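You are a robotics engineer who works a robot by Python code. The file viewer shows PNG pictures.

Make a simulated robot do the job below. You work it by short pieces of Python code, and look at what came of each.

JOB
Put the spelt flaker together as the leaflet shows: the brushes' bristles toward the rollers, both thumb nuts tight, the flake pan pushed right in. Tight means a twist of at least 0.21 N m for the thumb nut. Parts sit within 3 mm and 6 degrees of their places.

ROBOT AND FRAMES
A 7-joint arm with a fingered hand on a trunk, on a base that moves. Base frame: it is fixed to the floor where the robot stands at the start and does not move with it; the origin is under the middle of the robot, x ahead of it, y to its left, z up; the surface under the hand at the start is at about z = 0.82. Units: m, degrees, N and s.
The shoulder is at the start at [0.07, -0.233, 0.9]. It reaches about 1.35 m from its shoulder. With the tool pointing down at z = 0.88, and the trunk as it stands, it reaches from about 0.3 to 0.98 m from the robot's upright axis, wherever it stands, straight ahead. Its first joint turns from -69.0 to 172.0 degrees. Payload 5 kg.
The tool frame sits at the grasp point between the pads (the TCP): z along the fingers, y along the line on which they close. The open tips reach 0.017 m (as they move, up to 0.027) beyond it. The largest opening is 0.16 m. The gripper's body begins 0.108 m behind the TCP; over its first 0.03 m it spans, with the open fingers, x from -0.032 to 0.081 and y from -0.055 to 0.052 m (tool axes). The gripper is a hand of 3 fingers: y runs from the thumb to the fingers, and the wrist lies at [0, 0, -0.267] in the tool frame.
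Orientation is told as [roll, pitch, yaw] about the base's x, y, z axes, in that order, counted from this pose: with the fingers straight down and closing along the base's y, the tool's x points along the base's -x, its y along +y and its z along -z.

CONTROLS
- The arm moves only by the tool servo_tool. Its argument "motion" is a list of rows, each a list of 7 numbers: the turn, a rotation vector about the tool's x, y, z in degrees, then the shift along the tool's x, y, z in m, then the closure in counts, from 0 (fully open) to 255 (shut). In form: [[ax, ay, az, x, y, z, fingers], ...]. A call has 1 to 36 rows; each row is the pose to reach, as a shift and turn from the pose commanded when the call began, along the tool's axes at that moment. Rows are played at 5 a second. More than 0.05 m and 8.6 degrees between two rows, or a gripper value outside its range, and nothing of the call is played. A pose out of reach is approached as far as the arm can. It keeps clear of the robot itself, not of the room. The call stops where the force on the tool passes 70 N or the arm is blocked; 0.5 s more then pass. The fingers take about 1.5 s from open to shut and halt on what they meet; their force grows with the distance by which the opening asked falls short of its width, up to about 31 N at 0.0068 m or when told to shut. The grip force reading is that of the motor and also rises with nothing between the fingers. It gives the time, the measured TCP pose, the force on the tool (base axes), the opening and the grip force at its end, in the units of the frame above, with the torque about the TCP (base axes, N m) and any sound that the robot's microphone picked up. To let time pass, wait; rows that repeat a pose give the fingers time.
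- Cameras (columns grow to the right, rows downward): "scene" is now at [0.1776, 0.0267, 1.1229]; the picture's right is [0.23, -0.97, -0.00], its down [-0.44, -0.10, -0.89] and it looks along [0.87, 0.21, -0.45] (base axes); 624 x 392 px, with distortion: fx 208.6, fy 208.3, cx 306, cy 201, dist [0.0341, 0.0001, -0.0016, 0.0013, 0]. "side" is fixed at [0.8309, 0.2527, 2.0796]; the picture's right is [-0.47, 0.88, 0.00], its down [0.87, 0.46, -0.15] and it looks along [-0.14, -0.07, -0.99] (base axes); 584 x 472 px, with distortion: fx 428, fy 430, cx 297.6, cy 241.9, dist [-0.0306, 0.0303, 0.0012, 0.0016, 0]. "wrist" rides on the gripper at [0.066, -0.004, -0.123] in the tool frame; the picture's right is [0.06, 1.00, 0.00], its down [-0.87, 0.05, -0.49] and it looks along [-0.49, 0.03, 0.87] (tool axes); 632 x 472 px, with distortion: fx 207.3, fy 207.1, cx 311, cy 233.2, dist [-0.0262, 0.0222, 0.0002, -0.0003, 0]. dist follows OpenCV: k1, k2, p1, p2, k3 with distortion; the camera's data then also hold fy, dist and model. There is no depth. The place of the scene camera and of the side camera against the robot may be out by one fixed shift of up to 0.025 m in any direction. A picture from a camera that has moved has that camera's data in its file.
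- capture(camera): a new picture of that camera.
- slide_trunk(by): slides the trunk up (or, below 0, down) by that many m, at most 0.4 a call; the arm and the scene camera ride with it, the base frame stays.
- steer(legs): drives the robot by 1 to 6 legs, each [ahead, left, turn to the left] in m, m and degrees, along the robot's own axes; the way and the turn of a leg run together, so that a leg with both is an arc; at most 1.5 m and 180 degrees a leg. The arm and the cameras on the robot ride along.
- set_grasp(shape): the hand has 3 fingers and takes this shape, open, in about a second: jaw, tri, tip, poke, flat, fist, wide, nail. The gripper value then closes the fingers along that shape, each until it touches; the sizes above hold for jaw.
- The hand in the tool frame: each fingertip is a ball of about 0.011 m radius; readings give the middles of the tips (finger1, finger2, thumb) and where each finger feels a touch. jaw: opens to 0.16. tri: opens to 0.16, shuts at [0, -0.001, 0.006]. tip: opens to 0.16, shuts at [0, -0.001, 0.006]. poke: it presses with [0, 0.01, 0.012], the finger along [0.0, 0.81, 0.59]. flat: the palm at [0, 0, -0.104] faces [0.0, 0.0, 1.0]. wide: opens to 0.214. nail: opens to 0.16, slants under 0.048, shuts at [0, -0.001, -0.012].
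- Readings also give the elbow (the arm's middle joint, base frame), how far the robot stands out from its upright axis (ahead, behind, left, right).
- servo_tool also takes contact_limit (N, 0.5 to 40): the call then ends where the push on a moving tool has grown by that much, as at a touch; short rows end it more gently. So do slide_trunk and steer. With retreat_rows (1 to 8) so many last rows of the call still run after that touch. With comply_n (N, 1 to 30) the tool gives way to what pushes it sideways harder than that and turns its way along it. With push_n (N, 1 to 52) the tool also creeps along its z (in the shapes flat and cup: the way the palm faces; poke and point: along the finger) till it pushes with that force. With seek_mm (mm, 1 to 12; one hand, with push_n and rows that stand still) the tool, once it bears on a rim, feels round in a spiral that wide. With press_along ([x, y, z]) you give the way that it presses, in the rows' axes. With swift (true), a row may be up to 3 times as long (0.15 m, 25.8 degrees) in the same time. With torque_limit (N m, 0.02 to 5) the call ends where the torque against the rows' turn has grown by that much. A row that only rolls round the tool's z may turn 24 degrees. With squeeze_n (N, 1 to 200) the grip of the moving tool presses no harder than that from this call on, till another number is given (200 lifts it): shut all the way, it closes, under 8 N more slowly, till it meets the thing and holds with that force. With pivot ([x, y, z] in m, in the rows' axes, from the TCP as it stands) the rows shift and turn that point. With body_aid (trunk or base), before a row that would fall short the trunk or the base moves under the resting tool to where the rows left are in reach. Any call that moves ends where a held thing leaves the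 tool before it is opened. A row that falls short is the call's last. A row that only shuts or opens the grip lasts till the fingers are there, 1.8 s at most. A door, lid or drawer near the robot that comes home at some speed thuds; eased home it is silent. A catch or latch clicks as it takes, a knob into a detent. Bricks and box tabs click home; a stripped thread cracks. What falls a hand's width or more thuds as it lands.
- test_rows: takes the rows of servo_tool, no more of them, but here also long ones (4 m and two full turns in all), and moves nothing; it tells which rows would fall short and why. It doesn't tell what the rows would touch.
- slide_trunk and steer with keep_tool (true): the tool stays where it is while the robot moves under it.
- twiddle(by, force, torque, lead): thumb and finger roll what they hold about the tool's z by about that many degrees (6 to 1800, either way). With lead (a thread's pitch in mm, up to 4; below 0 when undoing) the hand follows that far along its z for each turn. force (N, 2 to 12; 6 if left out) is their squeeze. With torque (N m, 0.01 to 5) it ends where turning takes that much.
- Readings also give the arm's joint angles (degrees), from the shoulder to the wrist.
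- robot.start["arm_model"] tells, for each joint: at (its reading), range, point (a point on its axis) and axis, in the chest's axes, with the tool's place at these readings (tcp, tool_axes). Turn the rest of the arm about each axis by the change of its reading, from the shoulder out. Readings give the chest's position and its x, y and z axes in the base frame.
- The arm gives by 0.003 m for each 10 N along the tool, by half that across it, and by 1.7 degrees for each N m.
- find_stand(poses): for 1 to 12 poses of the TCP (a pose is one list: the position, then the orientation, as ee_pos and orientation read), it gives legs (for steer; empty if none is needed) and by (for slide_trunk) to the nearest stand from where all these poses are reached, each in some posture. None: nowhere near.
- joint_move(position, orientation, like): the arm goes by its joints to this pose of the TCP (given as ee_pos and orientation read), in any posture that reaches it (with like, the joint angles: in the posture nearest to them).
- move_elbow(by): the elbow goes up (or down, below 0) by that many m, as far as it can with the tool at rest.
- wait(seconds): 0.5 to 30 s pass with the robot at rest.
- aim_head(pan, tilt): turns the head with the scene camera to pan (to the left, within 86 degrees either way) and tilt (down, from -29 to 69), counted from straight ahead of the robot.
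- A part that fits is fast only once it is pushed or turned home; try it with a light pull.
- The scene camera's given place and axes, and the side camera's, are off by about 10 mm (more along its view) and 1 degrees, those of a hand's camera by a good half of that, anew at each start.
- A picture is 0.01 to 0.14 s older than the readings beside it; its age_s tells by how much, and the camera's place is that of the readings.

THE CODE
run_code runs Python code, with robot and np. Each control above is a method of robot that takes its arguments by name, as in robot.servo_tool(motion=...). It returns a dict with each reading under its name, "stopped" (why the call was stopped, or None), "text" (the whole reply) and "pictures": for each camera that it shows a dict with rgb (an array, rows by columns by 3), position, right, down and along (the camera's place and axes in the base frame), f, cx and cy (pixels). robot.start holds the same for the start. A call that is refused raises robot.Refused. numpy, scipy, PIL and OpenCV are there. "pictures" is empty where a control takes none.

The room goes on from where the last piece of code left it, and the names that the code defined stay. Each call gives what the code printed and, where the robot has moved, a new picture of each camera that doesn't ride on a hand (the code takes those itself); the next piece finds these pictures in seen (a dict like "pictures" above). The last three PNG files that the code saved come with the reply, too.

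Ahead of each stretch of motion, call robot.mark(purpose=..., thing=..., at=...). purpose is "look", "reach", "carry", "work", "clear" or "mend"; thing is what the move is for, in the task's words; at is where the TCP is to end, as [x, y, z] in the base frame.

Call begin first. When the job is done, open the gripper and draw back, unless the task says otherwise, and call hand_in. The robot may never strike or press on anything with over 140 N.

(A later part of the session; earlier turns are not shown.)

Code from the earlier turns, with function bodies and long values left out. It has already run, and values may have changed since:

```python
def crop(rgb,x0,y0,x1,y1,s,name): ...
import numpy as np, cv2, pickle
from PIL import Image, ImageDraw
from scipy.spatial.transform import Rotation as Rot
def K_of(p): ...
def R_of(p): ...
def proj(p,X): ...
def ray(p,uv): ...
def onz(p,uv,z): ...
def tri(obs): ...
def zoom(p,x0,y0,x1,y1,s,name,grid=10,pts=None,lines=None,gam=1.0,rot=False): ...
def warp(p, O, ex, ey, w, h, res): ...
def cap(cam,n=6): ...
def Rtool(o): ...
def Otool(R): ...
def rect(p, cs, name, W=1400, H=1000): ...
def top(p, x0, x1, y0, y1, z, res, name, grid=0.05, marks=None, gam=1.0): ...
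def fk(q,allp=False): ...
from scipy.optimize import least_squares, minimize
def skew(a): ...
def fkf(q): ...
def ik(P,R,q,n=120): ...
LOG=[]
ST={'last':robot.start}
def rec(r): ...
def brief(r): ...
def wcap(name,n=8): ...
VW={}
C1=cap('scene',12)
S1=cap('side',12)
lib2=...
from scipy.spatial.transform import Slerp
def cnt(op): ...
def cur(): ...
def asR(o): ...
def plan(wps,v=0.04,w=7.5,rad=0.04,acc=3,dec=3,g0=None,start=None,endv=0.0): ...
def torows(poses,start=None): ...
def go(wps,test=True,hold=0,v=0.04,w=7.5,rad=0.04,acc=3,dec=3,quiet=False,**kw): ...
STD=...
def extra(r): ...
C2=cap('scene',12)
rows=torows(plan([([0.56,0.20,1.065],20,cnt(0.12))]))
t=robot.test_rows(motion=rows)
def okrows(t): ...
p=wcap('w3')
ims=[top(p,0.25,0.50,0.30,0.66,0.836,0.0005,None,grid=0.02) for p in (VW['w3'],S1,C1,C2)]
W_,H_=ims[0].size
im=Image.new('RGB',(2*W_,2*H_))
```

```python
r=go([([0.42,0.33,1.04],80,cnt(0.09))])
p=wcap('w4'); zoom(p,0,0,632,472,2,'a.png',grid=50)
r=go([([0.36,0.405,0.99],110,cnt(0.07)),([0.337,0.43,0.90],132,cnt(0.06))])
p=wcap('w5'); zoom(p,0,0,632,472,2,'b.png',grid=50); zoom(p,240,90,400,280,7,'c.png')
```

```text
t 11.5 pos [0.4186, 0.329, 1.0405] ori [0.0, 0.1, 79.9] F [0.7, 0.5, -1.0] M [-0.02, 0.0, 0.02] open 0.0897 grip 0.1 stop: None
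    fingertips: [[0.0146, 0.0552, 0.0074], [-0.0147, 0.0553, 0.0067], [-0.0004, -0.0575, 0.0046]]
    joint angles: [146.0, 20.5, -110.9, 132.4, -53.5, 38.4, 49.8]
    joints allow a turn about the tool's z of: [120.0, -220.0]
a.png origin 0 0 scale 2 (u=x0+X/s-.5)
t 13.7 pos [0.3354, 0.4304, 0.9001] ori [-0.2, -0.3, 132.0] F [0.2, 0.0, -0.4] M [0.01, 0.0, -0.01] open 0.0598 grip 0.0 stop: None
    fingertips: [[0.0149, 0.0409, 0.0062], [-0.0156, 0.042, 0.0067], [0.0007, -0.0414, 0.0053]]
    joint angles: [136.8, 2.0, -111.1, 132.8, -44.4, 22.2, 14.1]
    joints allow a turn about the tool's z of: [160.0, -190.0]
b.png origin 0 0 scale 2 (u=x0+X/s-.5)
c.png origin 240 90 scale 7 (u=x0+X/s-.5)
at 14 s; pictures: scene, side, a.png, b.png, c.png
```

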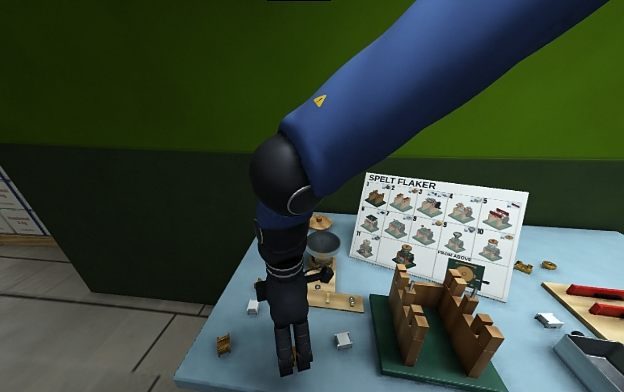

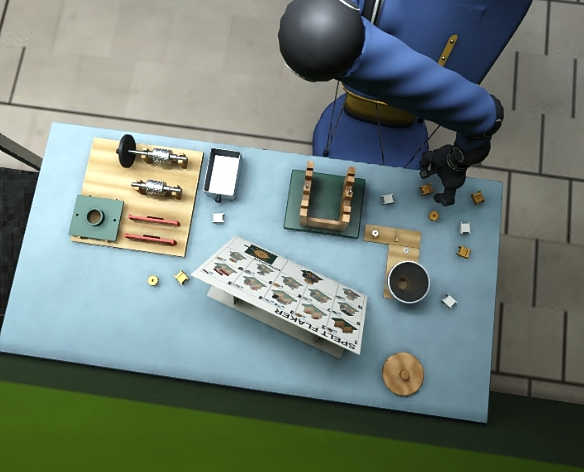

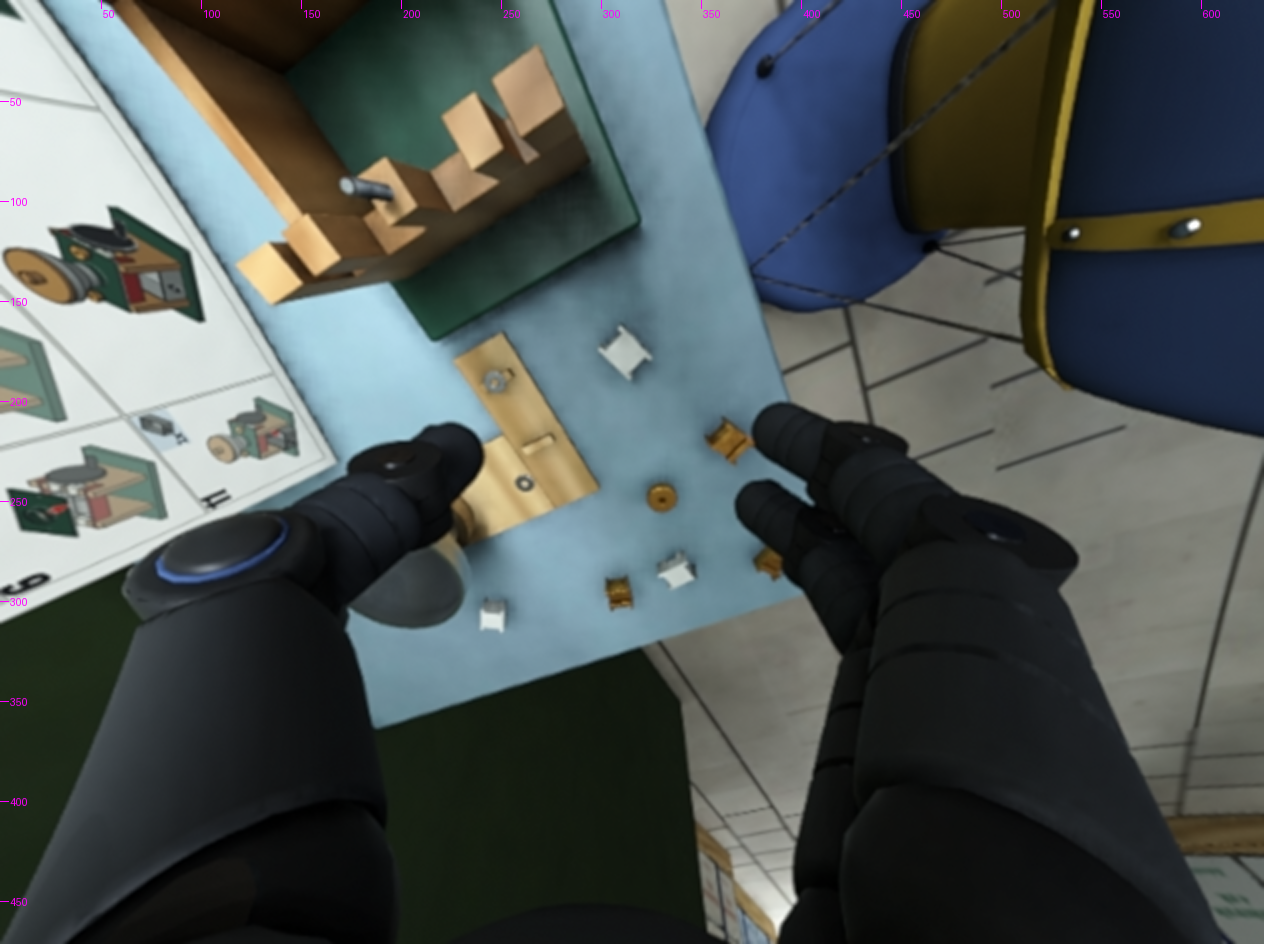

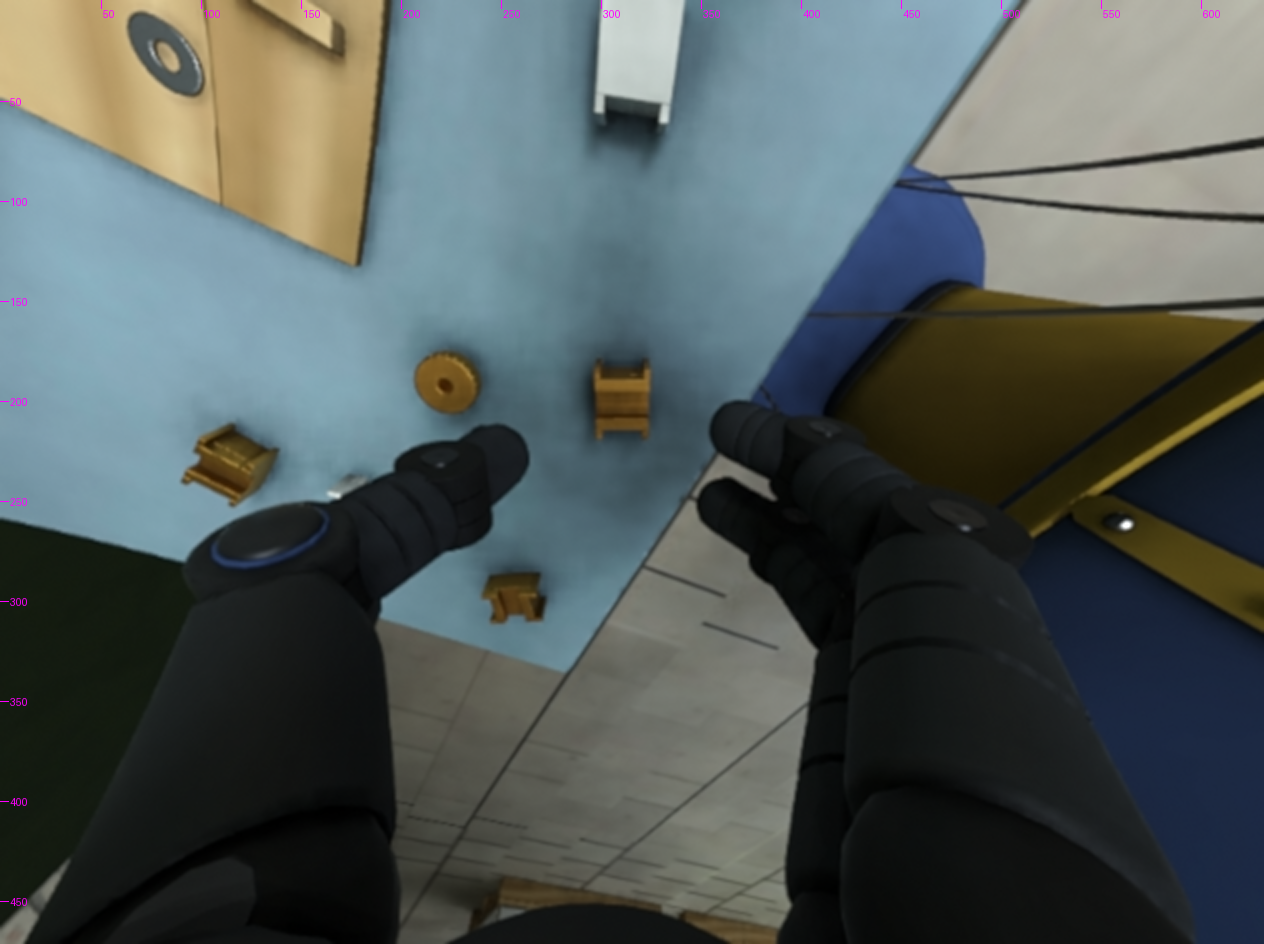

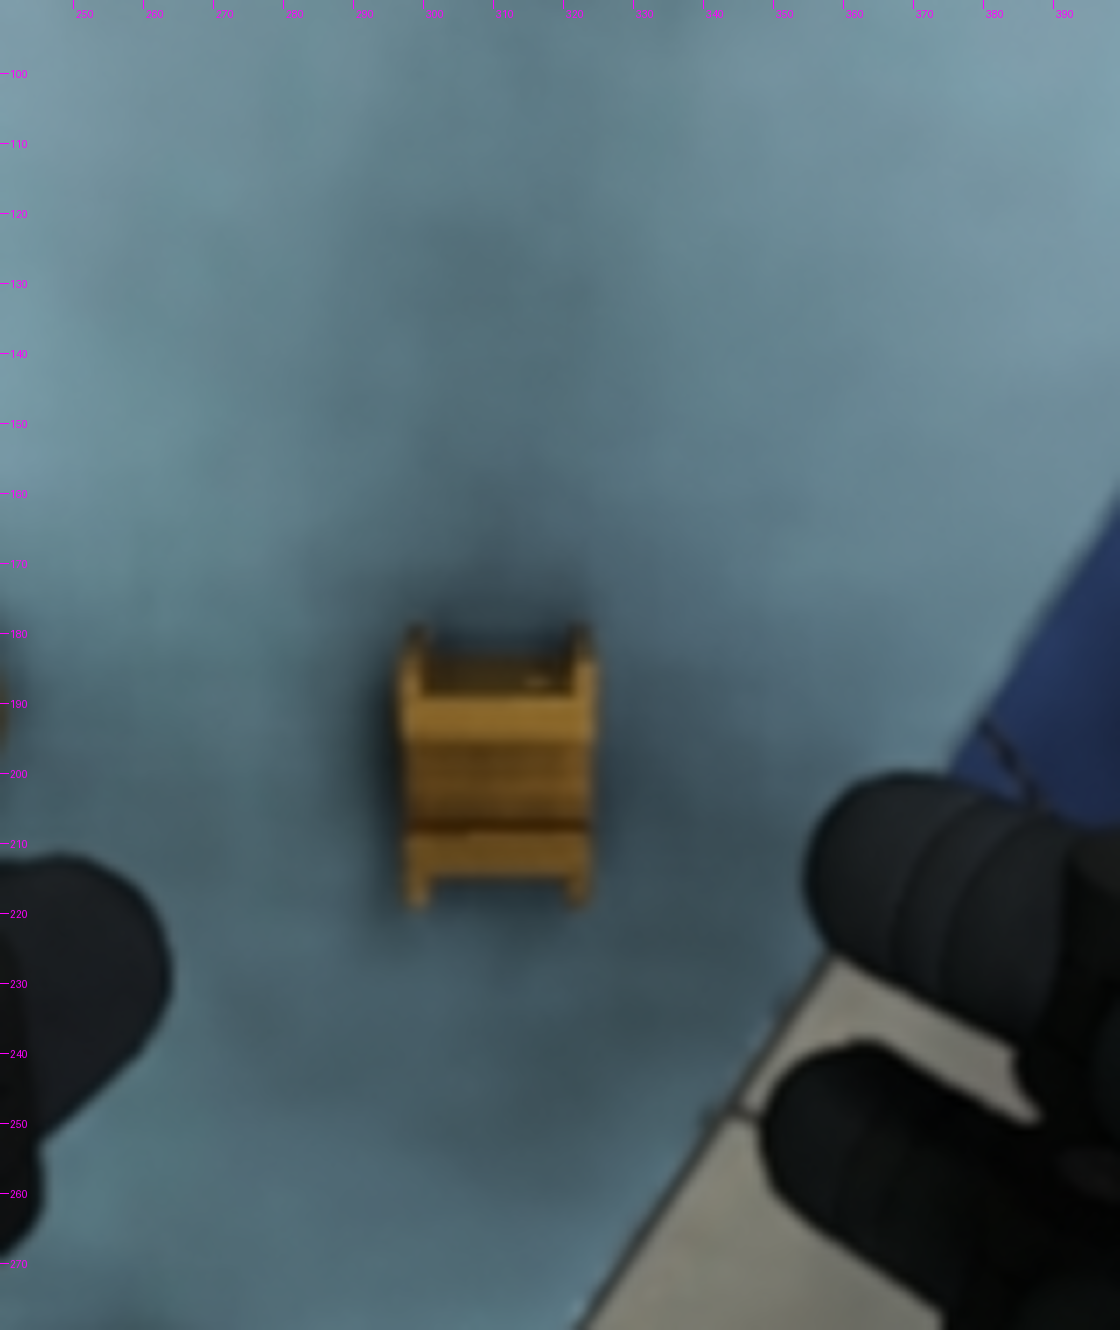

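```python
zoom(VW['w2'],230,0,490,140,6,'a.png')
zoom(VW['w4'],110,10,360,270,5,'b.png')
zoom(VW['w0'],430,0,632,150,7,'c.png')
for p in LOG:
    Rt=Rtool(p['ori']); print(p['name'],Rt.T@(p['position']-p['ee']),np.degrees(Rot.from_matrix(R_of(p)@Rt).as_rotvec()),p['position'])
```

```text
a.png origin 230 0 scale 6 (u=x0+X/s-.5)
b.png origin 110 10 scale 5 (u=x0+X/s-.5)
c.png origin 430 0 scale 7 (u=x0+X/s-.5)
w0 [ 0.0649 -0.0058 -0.1224] [ 23.5019  22.3072 -84.4402] [ 0.6141 -0.1501  1.2764]
w1 [ 0.0665 -0.0032 -0.1217] [ 23.539   22.0764 -84.2898] [0.5994 0.2144 1.2766]
w2 [ 0.0663 -0.0048 -0.122 ] [ 23.6181  22.0897 -84.3615] [0.6009 0.2123 1.2765]
w3 [ 0.0656 -0.0037 -0.121 ] [ 23.6594  22.0645 -84.318 ] [0.4887 0.1813 1.1837]
w4 [ 0.0672 -0.0043 -0.1228] [ 23.5101  22.2381 -84.3382] [0.4111 0.2623 1.1634]
w5 [ 0.0675 -0.0065 -0.1228] [ 23.6581  22.1456 -84.4196] [0.3855 0.3838 1.0226]
at 14 s; pictures: a.png, b.png, c.png
```

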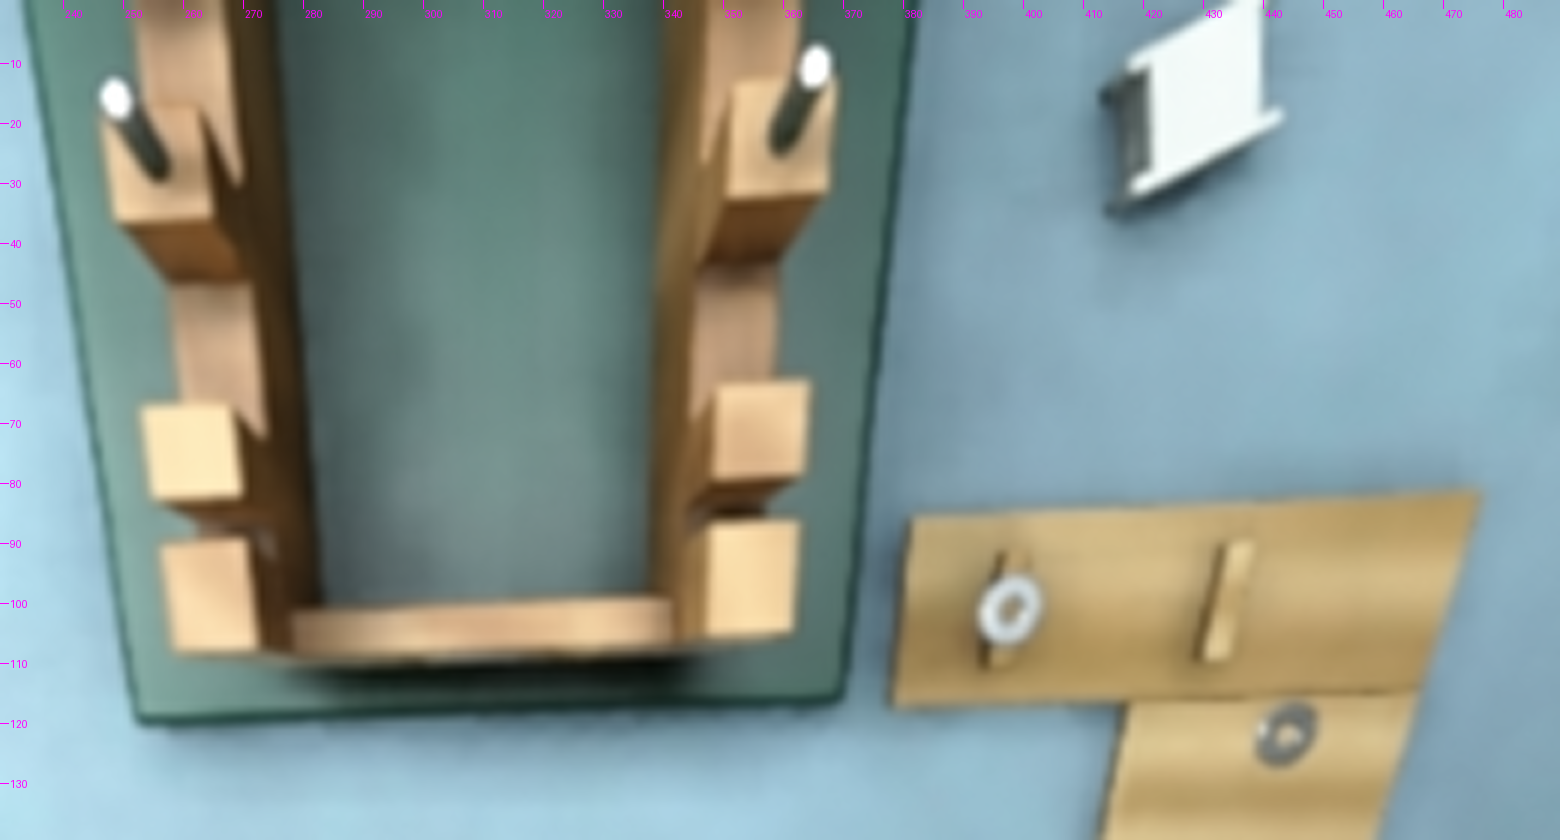

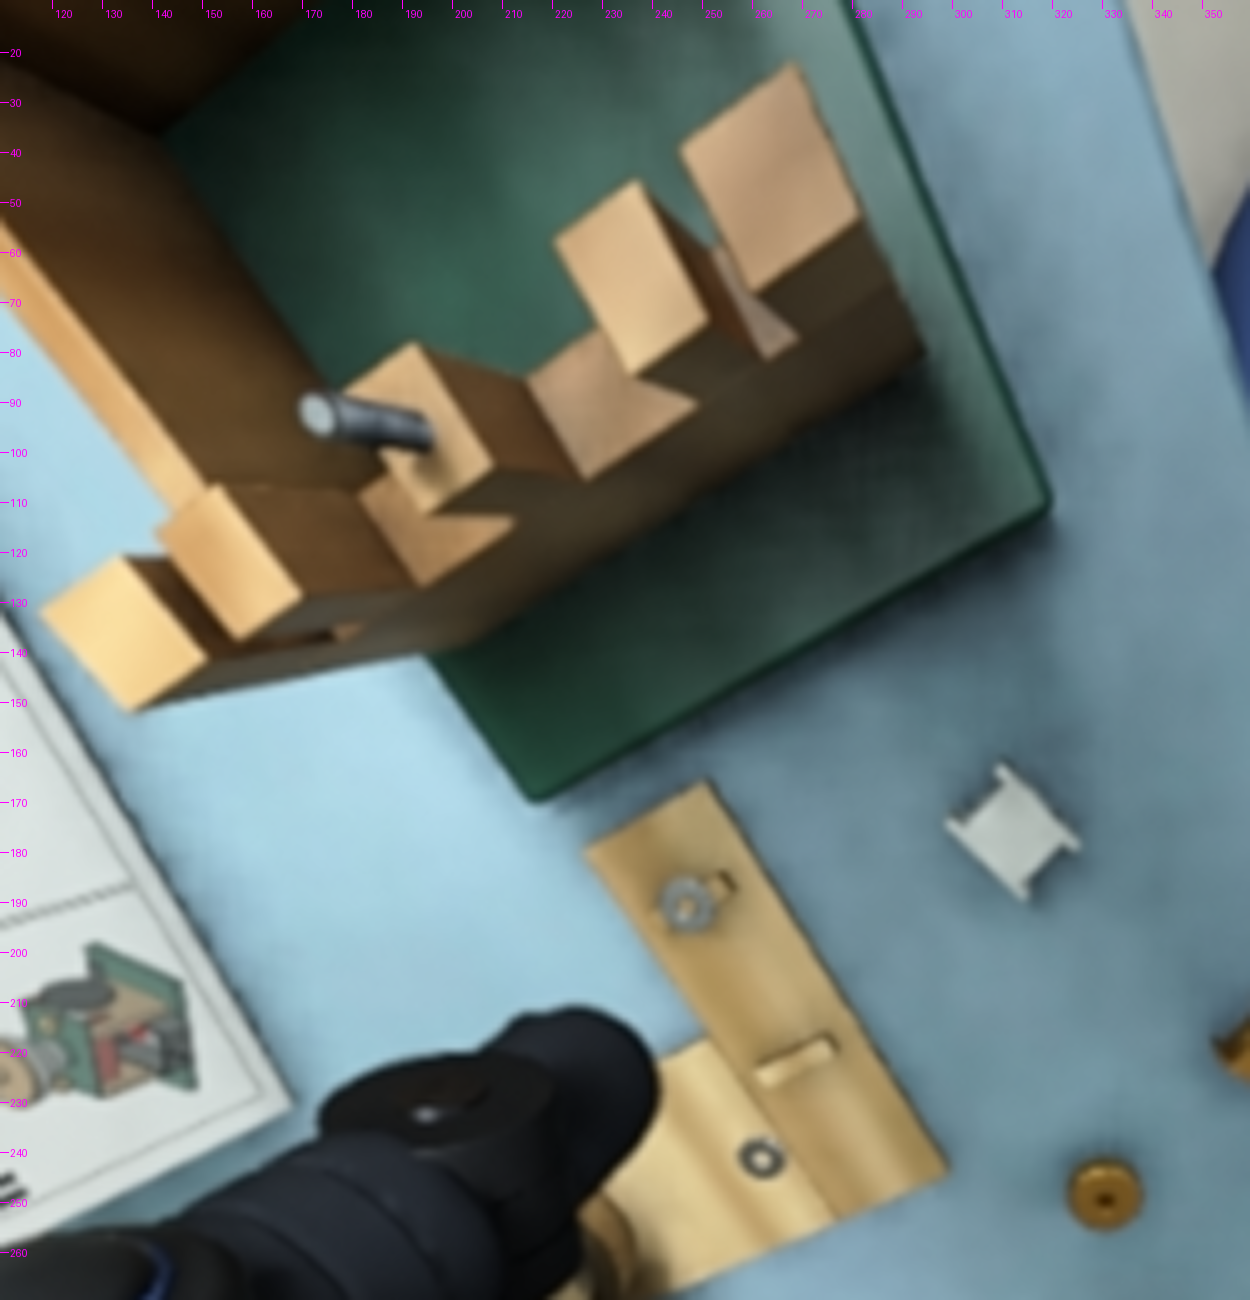

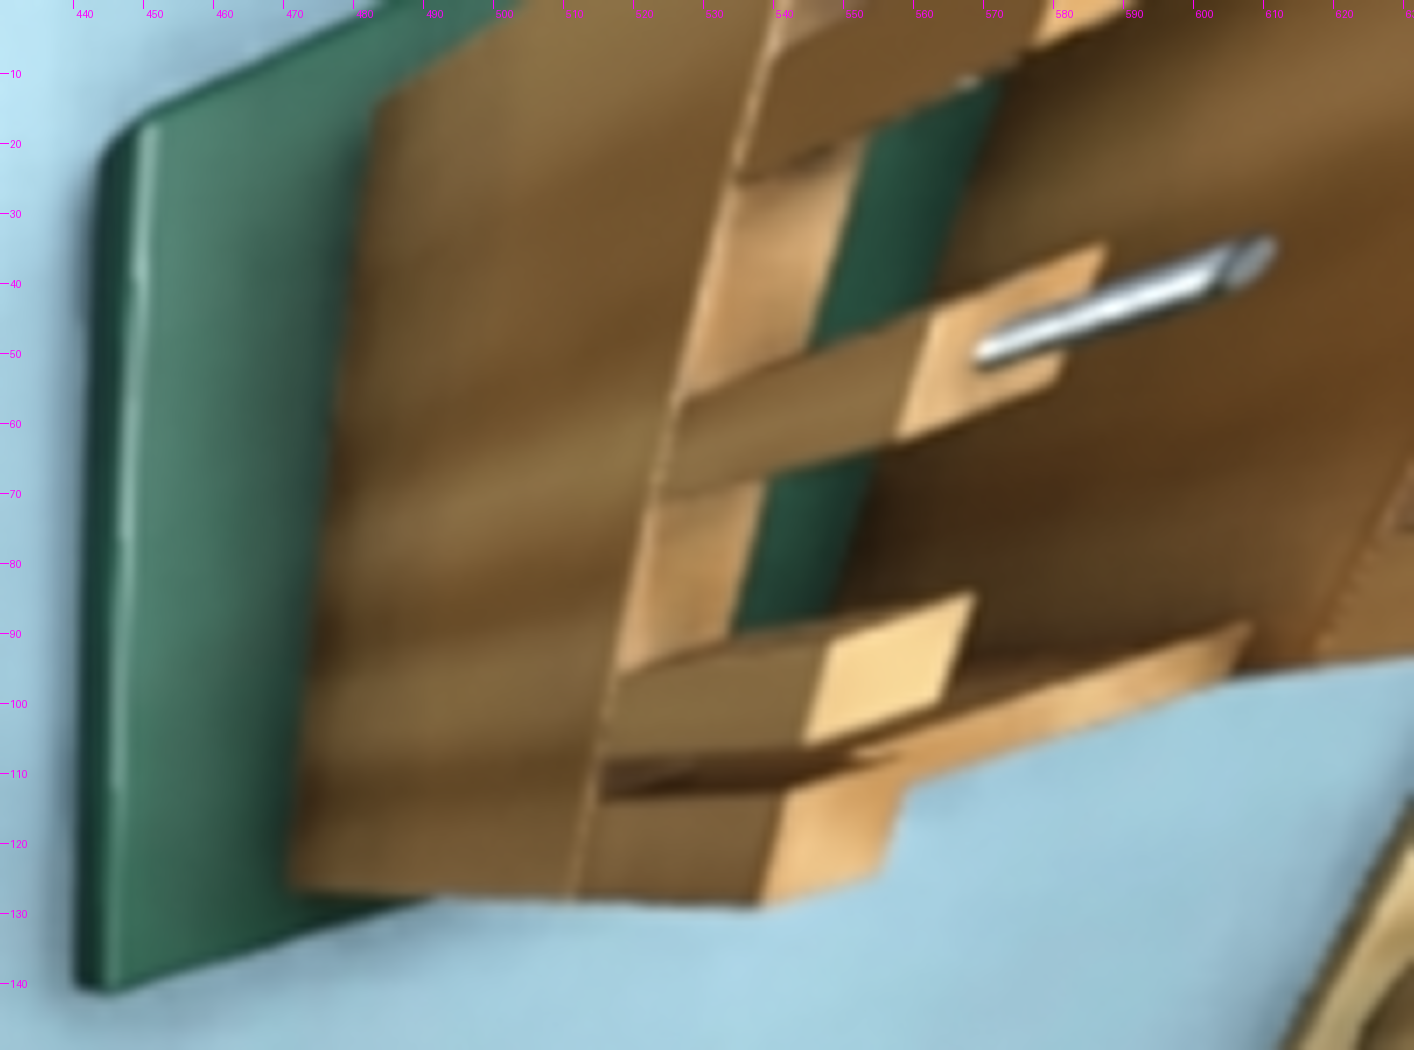

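```python
def zp(o,s): return lambda X,Y:(o[0]+X/s-.5,o[1]+Y/s-.5)
OBS=[]  # (view, key, uv); frame keys: ('F',side,a-index,in/out,level)
def add(v,k,uv): OBS.append((v,k,np.array(uv,float)))
z3=zp((170,0),5)
# side -1 = right wall, +1 = left wall; corner order: near-outer, near-inner, far-inner, far-outer
Rw=[[(258,217),(371,229),(386,381),(277,371)],[(286,429),(390,434),(394,533),(295,528)],[(315,691),(408,695),(411,774),None],[(339,905),(423,909),(428,977),(343,973)],[(352,1004),(431,1008),(436,1086),(357,1082)]]
Lw=[[(1077,286),(966,281),(947,425),(1052,432)],[(1040,485),(936,478),(922,575),(1024,582)],[(994,738),(903,733),(890,810),None],[(955,941),(870,937),(859,1004),(943,1008)],[(934,1040),(856,1036),(846,1112),(923,1117)]]
def addposts(v,z,side,Wl):
    for i,c in enumerate(Wl):
        if c is None: continue
        for (da,io),q in zip([(0,1),(0,0),(1,0),(1,1)],c):
            if q: add(v,('F',side,2*i+da,io,'top'),z(*q))
addposts('w3',z3,-1,Rw); addposts('w3',z3,1,Lw)
add('w3',('S',-1),z3(318,756)); add('w3',('S',1),z3(968,801)); add('w3','wash1',z3(1127,934)); add('w3','wash2',z3(1351,1041)); add('w3','bdA',z3(1048,848)); add('w3','bdB',z3(1021,985))
z=zp((400,40),6); add('w3','nut2',z(694,636)); add('w3','bdC',z(451,817))
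z2=zp((230,0),6)
addposts('w2',z2,-1,[None,None,[None,(199,106),(213,217),(117,221)],[(140,406),(231,403),(243,495),(153,498)],[(161,541),(246,538),(258,649),(175,653)]])
addposts('w2',z2,1,[None,None,[None,(733,82),(728,196),(829,191)],[(810,380),(717,383),(713,480),(804,476)],[(800,519),(711,522),(707,636),(793,632)]])
add('w2',('S',-1),z2(116,98)); add('w2',('S',1),z2(815,66)); add('w2','wash1',z2(1010,609)); add('w2','wash2',z2(1286,735)); add('w2','bdA',z2(911,518)); add('w2','bdB',z2(891,707)); add('w2','bdC',z2(1481,490))
z4=zp((110,10),5)
addposts('w4',z4,1,[[(861,215),(795,60),(679,148),(752,293)],[(709,317),(637,178),(554,240),(631,377)],[(494,465),(415,341),None,(426,513)],[(304,594),(218,482),(155,533),(239,641)],[(209,657),(121,553),(39,610),(132,712)]])
add('w4',('S',1),z4(317,414)); add('w4','wash1',z4(687,904)); add('w4','wash2',z4(762,1157)); add('w4','bdA',z4(706,778)); add('w4','bdB',z4(583,851)); add('w4','bdC',z4(950,1168)); add('w4','nut2',z4(1106,1198))
add('w4',('F',1,4,1,'slot'),z4(586,480)); add('w4',('F',1,3,1,'slot'),z4(699,405)); add('w4',('F',1,5,1,'slot'),z4(516,520)); add('w4',('F',1,6,1,'slot'),z4(422,586)); add('w4',('F',1,4,0,'slot'),z4(525,378))
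z0=zp((430,0),7)
addposts('w0',z0,-1,[None,None,[(931,312),(1108,241),(1058,380),(897,442)],[(830,641),(975,592),(940,699),(804,746)],[(785,793),None,(880,873),(761,908)]])
add('w0',('S',-1),z0(1249,262))
z5=zp((0,0),2); add('w5','wash2',z5(166,54)); add('w5','bdC',z5(359,265)); add('w5','nut2',z5(445,386))
zoom(VW['w5'],200,165,250,215,16,'a.png'); zoom(VW['w2'],490,15,540,65,16,'b.png')
def bp(p):  # best tool pose from both readings
    return
TC0=np.mean([Rtool(p['ori']).T@(p['position']-p['ee']) for p in LOG],0)
RC0=Rot.from_matrix([R_of(p)@Rtool(p['ori']) for p in LOG]).mean().as_matrix()
print(TC0,RC0)
def toolpose(p):
    R1=Rtool(p['ori']); R2=R_of(p).T@RC0
    R=Rot.from_matrix([R1,R2]).mean().as_matrix()
    return 0.5*(p['ee']+p['position']-R@TC0),R
def camfrom(p,he,dp=np.zeros(6)):
    t,R=toolpose(p); t=t+dp[:3]; R=Rot.from_rotvec(dp[3:]).as_matrix()@R
    Rc=Rot.from_rotvec(he[3:6]).as_matrix()@RC0@R.T
    q=dict(p); q['position']=t+R@(TC0+he[:3]); q['right'],q['down'],q['along']=Rc; q['tp']=t; q['tR']=R
    return q
def fpt(F,k):
    c,s=np.cos(F[2]),np.sin(F[2])
    if k[0]=='S': a,b,z=0,k[1]*(F[3]+F[4])/2,F[7]
    else:
        A=[-F[12],-F[11],-F[10],-F[9],-F[8],F[8],F[9],F[10],F[11],F[12]]
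        a=A[k[2]]; b=k[1]*F[3+k[3]]; z=F[5] if k[4]=='top' else F[6]
    return np.array([F[0]+c*a-s*b,F[1]+s*a+c*b,z])
F0=np.array([0.52,0.178,0.35,0.05,0.07,0.985,0.94,1.01,0.009,0.036,0.052,0.06,0.08])
def solveBA(extra=None,verbose=True):
    views=sorted({o[0] for o in OBS}); pts=sorted({o[1] for o in OBS if isinstance(o[1],str)})
    P0=[tri([(VW[v],uv) for v,k,uv in OBS if k==n])[0] for n in pts]
    x0=np.r_[np.zeros(6),F0,np.zeros(6*len(views)),np.ravel(P0)]
    def unp(x): return x[:6],x[6:19],dict(zip(views,x[19:19+6*len(views)].reshape(-1,6))),dict(zip(pts,x[19+6*len(views):].reshape(-1,3)))
    def res(x):
        he,F,D,P=unp(x); r=[]
        for v in views:
            c=camfrom(VW[v],he,D[v]); oo=[o for o in OBS if o[0]==v]
            X=[P[k] if isinstance(k,str) else fpt(F,k) for _,k,_ in oo]
            r.append((proj(c,X)-np.array([o[2] for o in oo])).ravel()/0.3)
        for v in views: r.append(D[v]/np.array([6e-4]*3+[1.2e-3]*3))
        r.append(he/np.array([4e-3]*3+[0.01]*3))
        if extra: r.append(extra(he))
        return np.concatenate(r)
    s=least_squares(res,x0,x_scale=1e-3,loss='soft_l1',f_scale=2)
    cov=np.linalg.inv(s.jac.T@s.jac); sd=np.sqrt(np.diag(cov))
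    he,F,D,P=unp(s.x)
    if verbose:
        print('rms',np.sqrt(np.mean(s.fun[:2*len(OBS)]**2))*0.3,'he mm/deg',he[:3]*1e3,np.degrees(he[3:]),'sd',sd[:3]*1e3,np.degrees(sd[3:6]))
        print('F',F,np.degrees(F[2]),'\nsd',sd[6:19]*1e3)
        for v in D: print(v,D[v][:3]*1e3,np.degrees(D[v][3:]))
        print(P)
    return he,F,D,P
he,F,D,P=solveBA()
```

```text
a.png origin 200 165 scale 16 (u=x0+X/s-.5)
b.png origin 490 15 scale 16 (u=x0+X/s-.5)
[ 0.0663 -0.0047 -0.1221] [[ 0.0624  0.9981  0.    ]
 [-0.8693  0.0543 -0.4913]
 [-0.4904  0.0306  0.871 ]]
rms 0.29071037062362454 he mm/deg [2.8353 4.5683 0.0826] [0.3222 0.5422 0.2722] sd [0.7736 0.7889 3.9978] [0.0906 0.0973 0.1272]
F [0.5175 0.1834 0.3502 0.0473 0.0652 0.9702 0.9312 0.9969 0.0073 0.0337 0.0485 0.0559 0.075 ] 20.06392048569285 
sd [0.672  0.6179 2.4608 0.1452 0.1915 4.0632 4.1078 4.0565 0.0639 0.1175 0.1546 0.174  0.2229]
w0 [-0.1429 -0.0741  0.1701] [-0.0253  0.0115 -0.0307]
w2 [-0.1161  0.498  -0.3822] [-0.0055  0.0166 -0.014 ]
w3 [ 0.2715 -0.3569  0.6116] [-0.0265 -0.0411  0.0368]
w4 [-0.0539  0.0665 -0.2214] [0.0131 0.0515 0.0106]
w5 [ 0.0465 -0.1108 -0.1322] [-0.0005  0.0048 -0.0038]
{'bdA': array([0.5131, 0.3173, 0.8245]), 'bdB': array([0.5592, 0.3351, 0.8248]), 'bdC': array([0.4559, 0.4718, 0.8247]), 'nut2': array([0.3978, 0.4849, 0.8354]), 'wash1': array([0.5258, 0.3537, 0.836 ]), 'wash2': array([0.5268, 0.4563, 0.8288])}
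at 14 s; pictures: a.png, b.png
```

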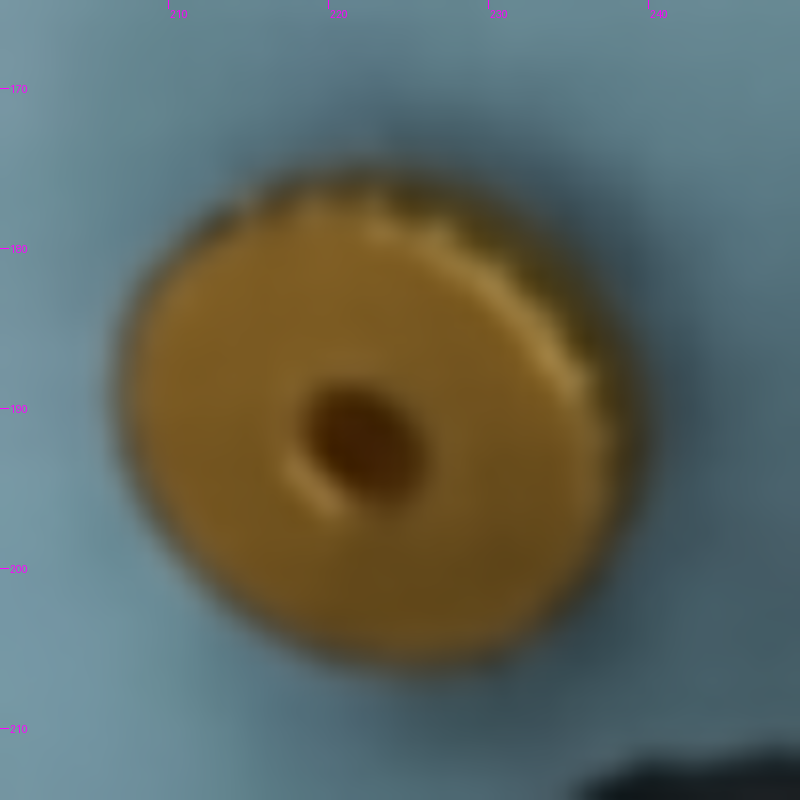

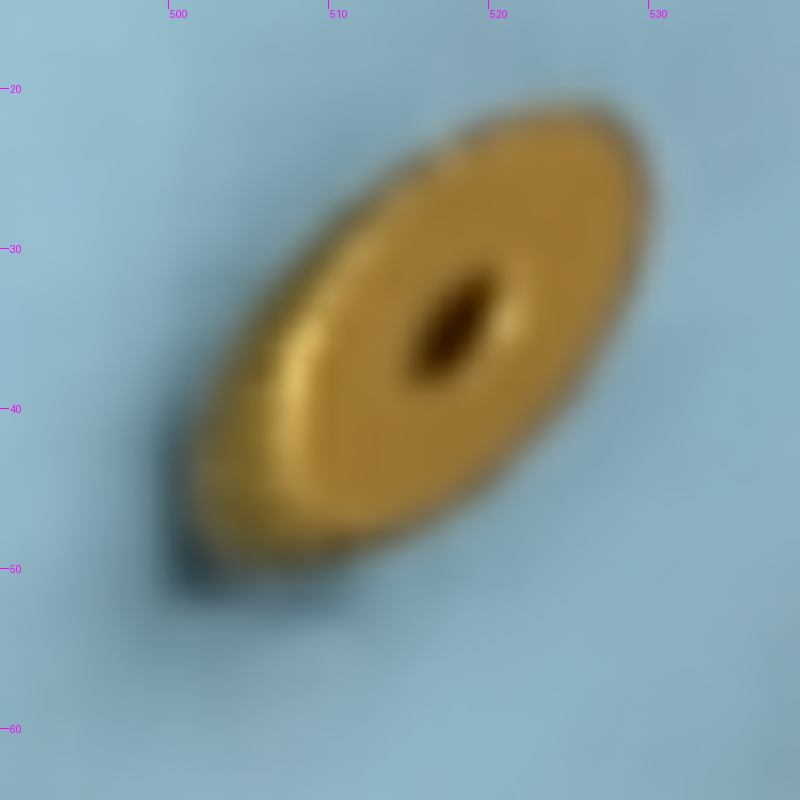

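```python
def sph(c,X,r,n=60):
    d=X-c['position']; D=np.linalg.norm(d); d/=D
    e1=np.cross(c['down'],d); e1/=np.linalg.norm(e1); e2=np.cross(d,e1)
    t=np.linspace(0,2*np.pi,n+1); rr=r*np.sqrt(1-(r/D)**2)
    return X-d*r*r/D+rr*(np.cos(t)[:,None]*e1+np.sin(t)[:,None]*e2)
ims=[]
for v in ('w2','w3','w4','w5'):
    c=camfrom(VW[v],he); L=[proj(c,sph(c,c['tp']+c['tR']@np.array(t),0.011)) for t in VW[v]['tips']]
    ims.append(zoom(c,130,190,490,280,4,None,lines=L,gam=0.6))
im=Image.new('RGB',(1440,1440))
for i,q in enumerate(ims): im.paste(q,(0,360*i))
im.save('a.png')
```

```text
None origin 130 190 scale 4 (u=x0+X/s-.5)
None origin 130 190 scale 4 (u=x0+X/s-.5)
None origin 130 190 scale 4 (u=x0+X/s-.5)
None origin 130 190 scale 4 (u=x0+X/s-.5)
at 14 s; pictures: a.png
```

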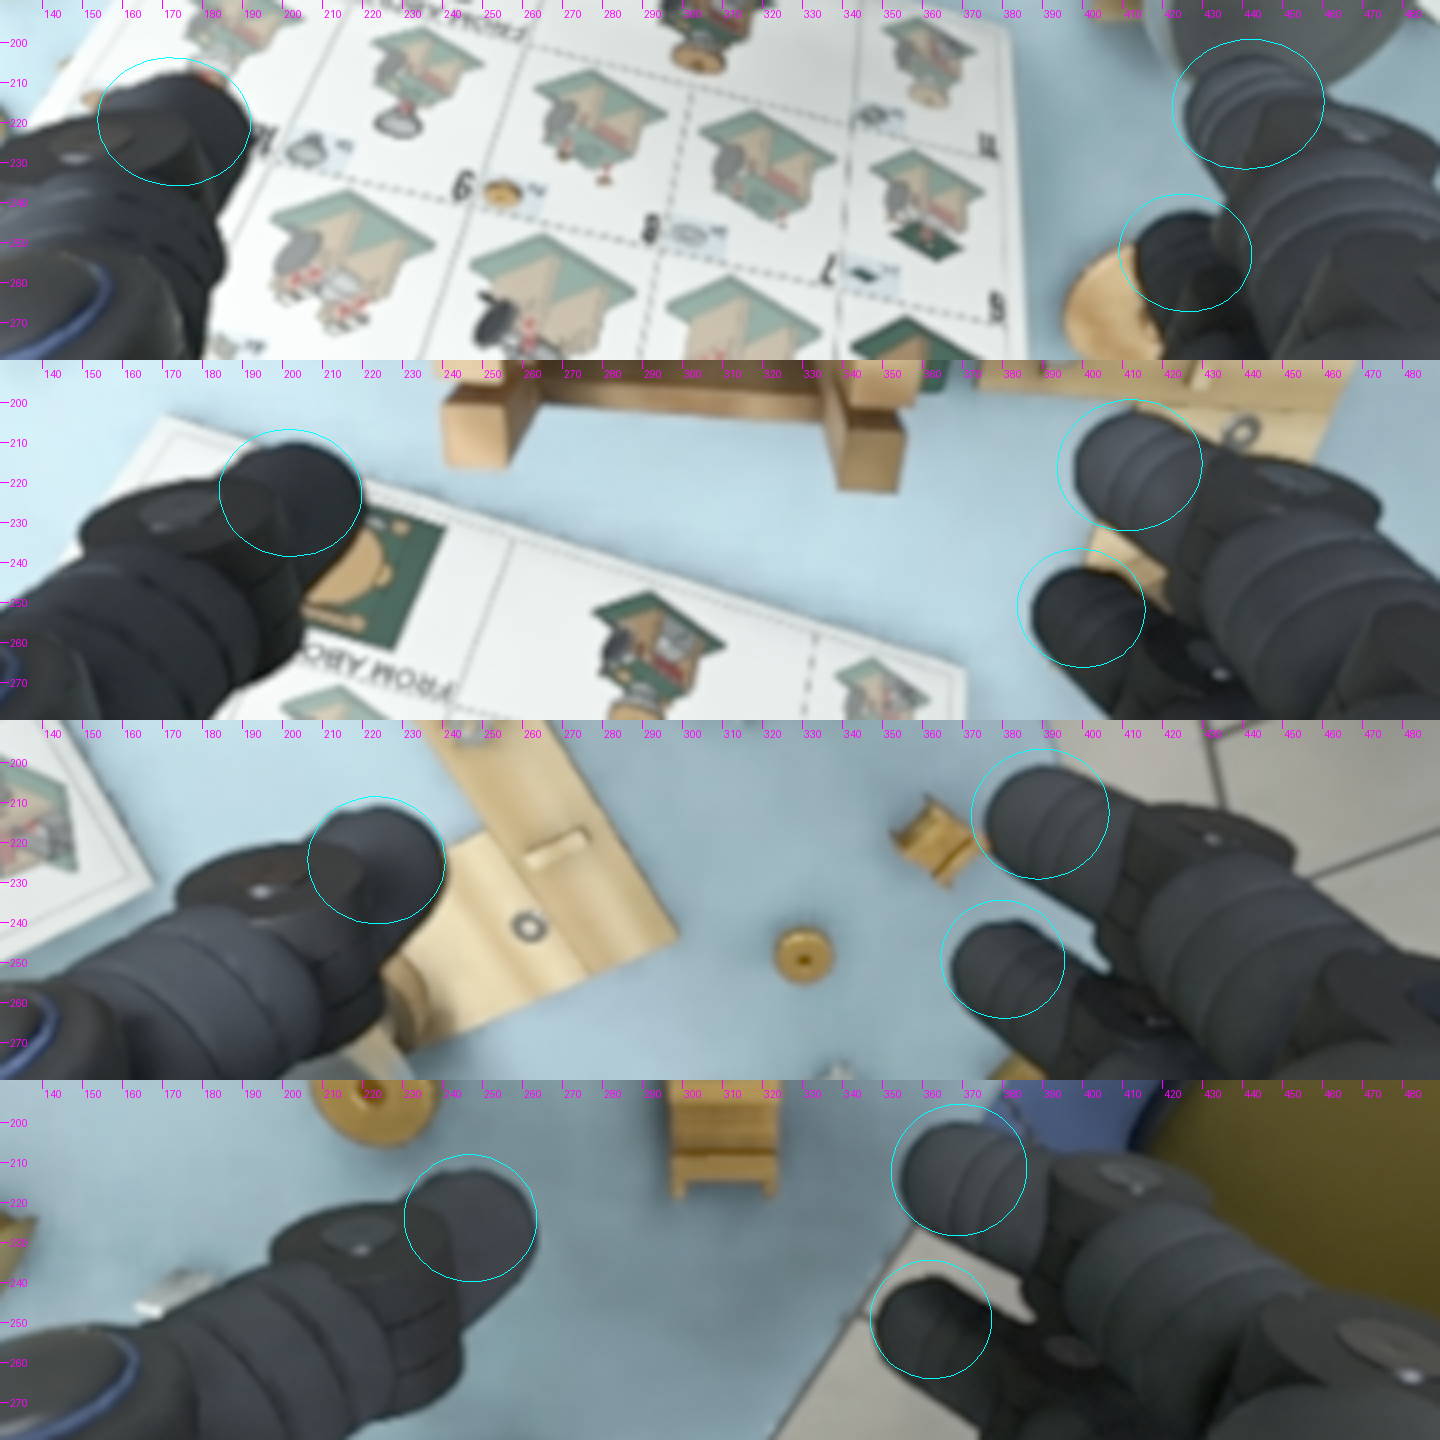

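```python
from scipy.ndimage import map_coordinates, gaussian_filter1d
def edge_search(rgb,uv,nrm,rng=4,wts=None,sign=0):
    s=np.arange(-rng-1,rng+1.01,0.125)
    Pn=uv[:,None,:]+nrm[:,None,:]*s[None,:,None]
    pr=np.stack([map_coordinates(rgb[...,k].astype(np.float32),[Pn[...,1],Pn[...,0]],order=1,mode='nearest') for k in range(3)],-1)
    g=gaussian_filter1d(pr,5,axis=1,order=1)*8
    if wts is None and sign==0: m=np.linalg.norm(g,axis=2)
    else:
        m=g@np.array(wts if wts is not None else [1,1,1.]); m=m*sign if sign else np.abs(m)
    m[:,:8]=0; m[:,-8:]=0
    i=m.argmax(1); ok=(i>8)&(i<len(s)-9)
    ii=np.clip(i,1,len(s)-2); a,b,c=[m[np.arange(len(m)),ii+d] for d in (-1,0,1)]
    off=s[ii]+0.125*0.5*(a-c)/(a-2*b+c-1e-9)
    return uv+nrm*off[:,None],b,ok
TIPO=[]
for v in ('w2','w3','w4','w5'):
    c=camfrom(VW[v],he)
    for j,t in enumerate(VW[v]['tips']):
        X=c['tp']+c['tR']@np.array(t); q=proj(c,sph(c,X,0.0102))[:-1]; ce=proj(c,X)[0]+[1,1.5]; q=q+[1,1.5]
        n=q-ce; n/=np.linalg.norm(n,axis=1,keepdims=True); ang=np.degrees(np.arctan2(-n[:,1],n[:,0]))%360
        m=((ang>100)&(ang<(215 if v!='w2' else 185))) if j<2 else ((ang<85)|(ang>(335 if v!='w2' else 355)))
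        e,st,ok=edge_search(VW[v]['rgb'],q[m],n[m],3.5,sign=1); ok&=st>25
        TIPO.append((v,j,np.array(t),e[ok]))
def tipres(he,rf,rt,dts):
    r=[]
    Rc=Rot.from_rotvec(he[3:6]).as_matrix()@RC0; c=dict(VW['w0']); c['position']=TC0+he[:3]; c['right'],c['down'],c['along']=Rc
    for (v,j,t,e),dt in zip(TIPO,dts):
        if len(e)==0: continue
        d=ray(c,e); X=t+dt-c['position']; r.append((np.linalg.norm(np.cross(d,X),axis=1)-(rf if j<2 else rt))/0.0003*np.sqrt(4/len(e)))
    return np.concatenate(r+[np.ravel(dts)/0.0005])
sdh=np.array([0.8e-3,0.8e-3,4e-3,0.0016,0.0017,0.0022])
s=least_squares(lambda x:np.r_[tipres(x[:6],x[6],x[7],x[8:].reshape(-1,3)),(x[:6]-he)/sdh],np.r_[he,0.01,0.011,np.zeros(3*len(TIPO))],x_scale=1e-3)
sd=np.sqrt(np.diag(np.linalg.inv(s.jac.T@s.jac)))
print(s.x[:3]*1e3,np.degrees(s.x[3:6]),s.x[6:8],sd[:8]*1e3,s.cost,[len(t[3]) for t in TIPO])
HT=s.x.copy()
he,F,D,P=solveBA(extra=lambda h:tipres(h,HT[6],HT[7],HT[8:].reshape(-1,3))*0+0 if False else (h[:3]-HT[:3])/sd[:3])
```

```text
[3.6479 4.1808 2.5322] [0.2902 0.5756 0.2027] [0.0102 0.0116] [0.3324 0.3857 0.6798 1.5539 1.5922 1.9044 0.3068 0.3879] 15.90976270206044 [7, 15, 15, 20, 20, 19, 19, 20, 19, 19, 20, 19]
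rms 0.2912630803221084 he mm/deg [3.5235 4.2487 2.466 ] [0.3602 0.5565 0.2249] sd [0.3126 0.348  0.6725] [0.0825 0.0962 0.1002]
F [0.5173 0.183  0.3493 0.0472 0.0651 0.9682 0.9292 0.9948 0.0073 0.0337 0.0484 0.0558 0.0749] 20.013075690883834 
sd [0.4753 0.433  2.1545 0.1214 0.1551 0.9138 1.0518 0.8992 0.063  0.1026 0.1311 0.146  0.1815]
w0 [-0.2153 -0.0068  0.185 ] [-0.0228  0.0178 -0.0297]
w2 [-0.0017  0.3181 -0.4153] [-0.0078  0.012  -0.0149]
w3 [ 0.5418 -0.3181  0.6335] [-0.0291 -0.0372  0.0346]
w4 [-0.1685  0.2102 -0.1783] [0.0088 0.0464 0.0083]
w5 [-0.1139 -0.2031 -0.176 ] [-0.0026  0.0069 -0.0027]
{'bdA': array([0.5131, 0.3168, 0.8226]), 'bdB': array([0.5591, 0.3345, 0.823 ]), 'bdC': array([0.4561, 0.471 , 0.823 ]), 'nut2': array([0.3982, 0.484 , 0.8339]), 'wash1': array([0.5259, 0.3531, 0.8341]), 'wash2': array([0.5269, 0.4556, 0.8268])}
at 14 s; pictures: none, as the robot has not moved
```

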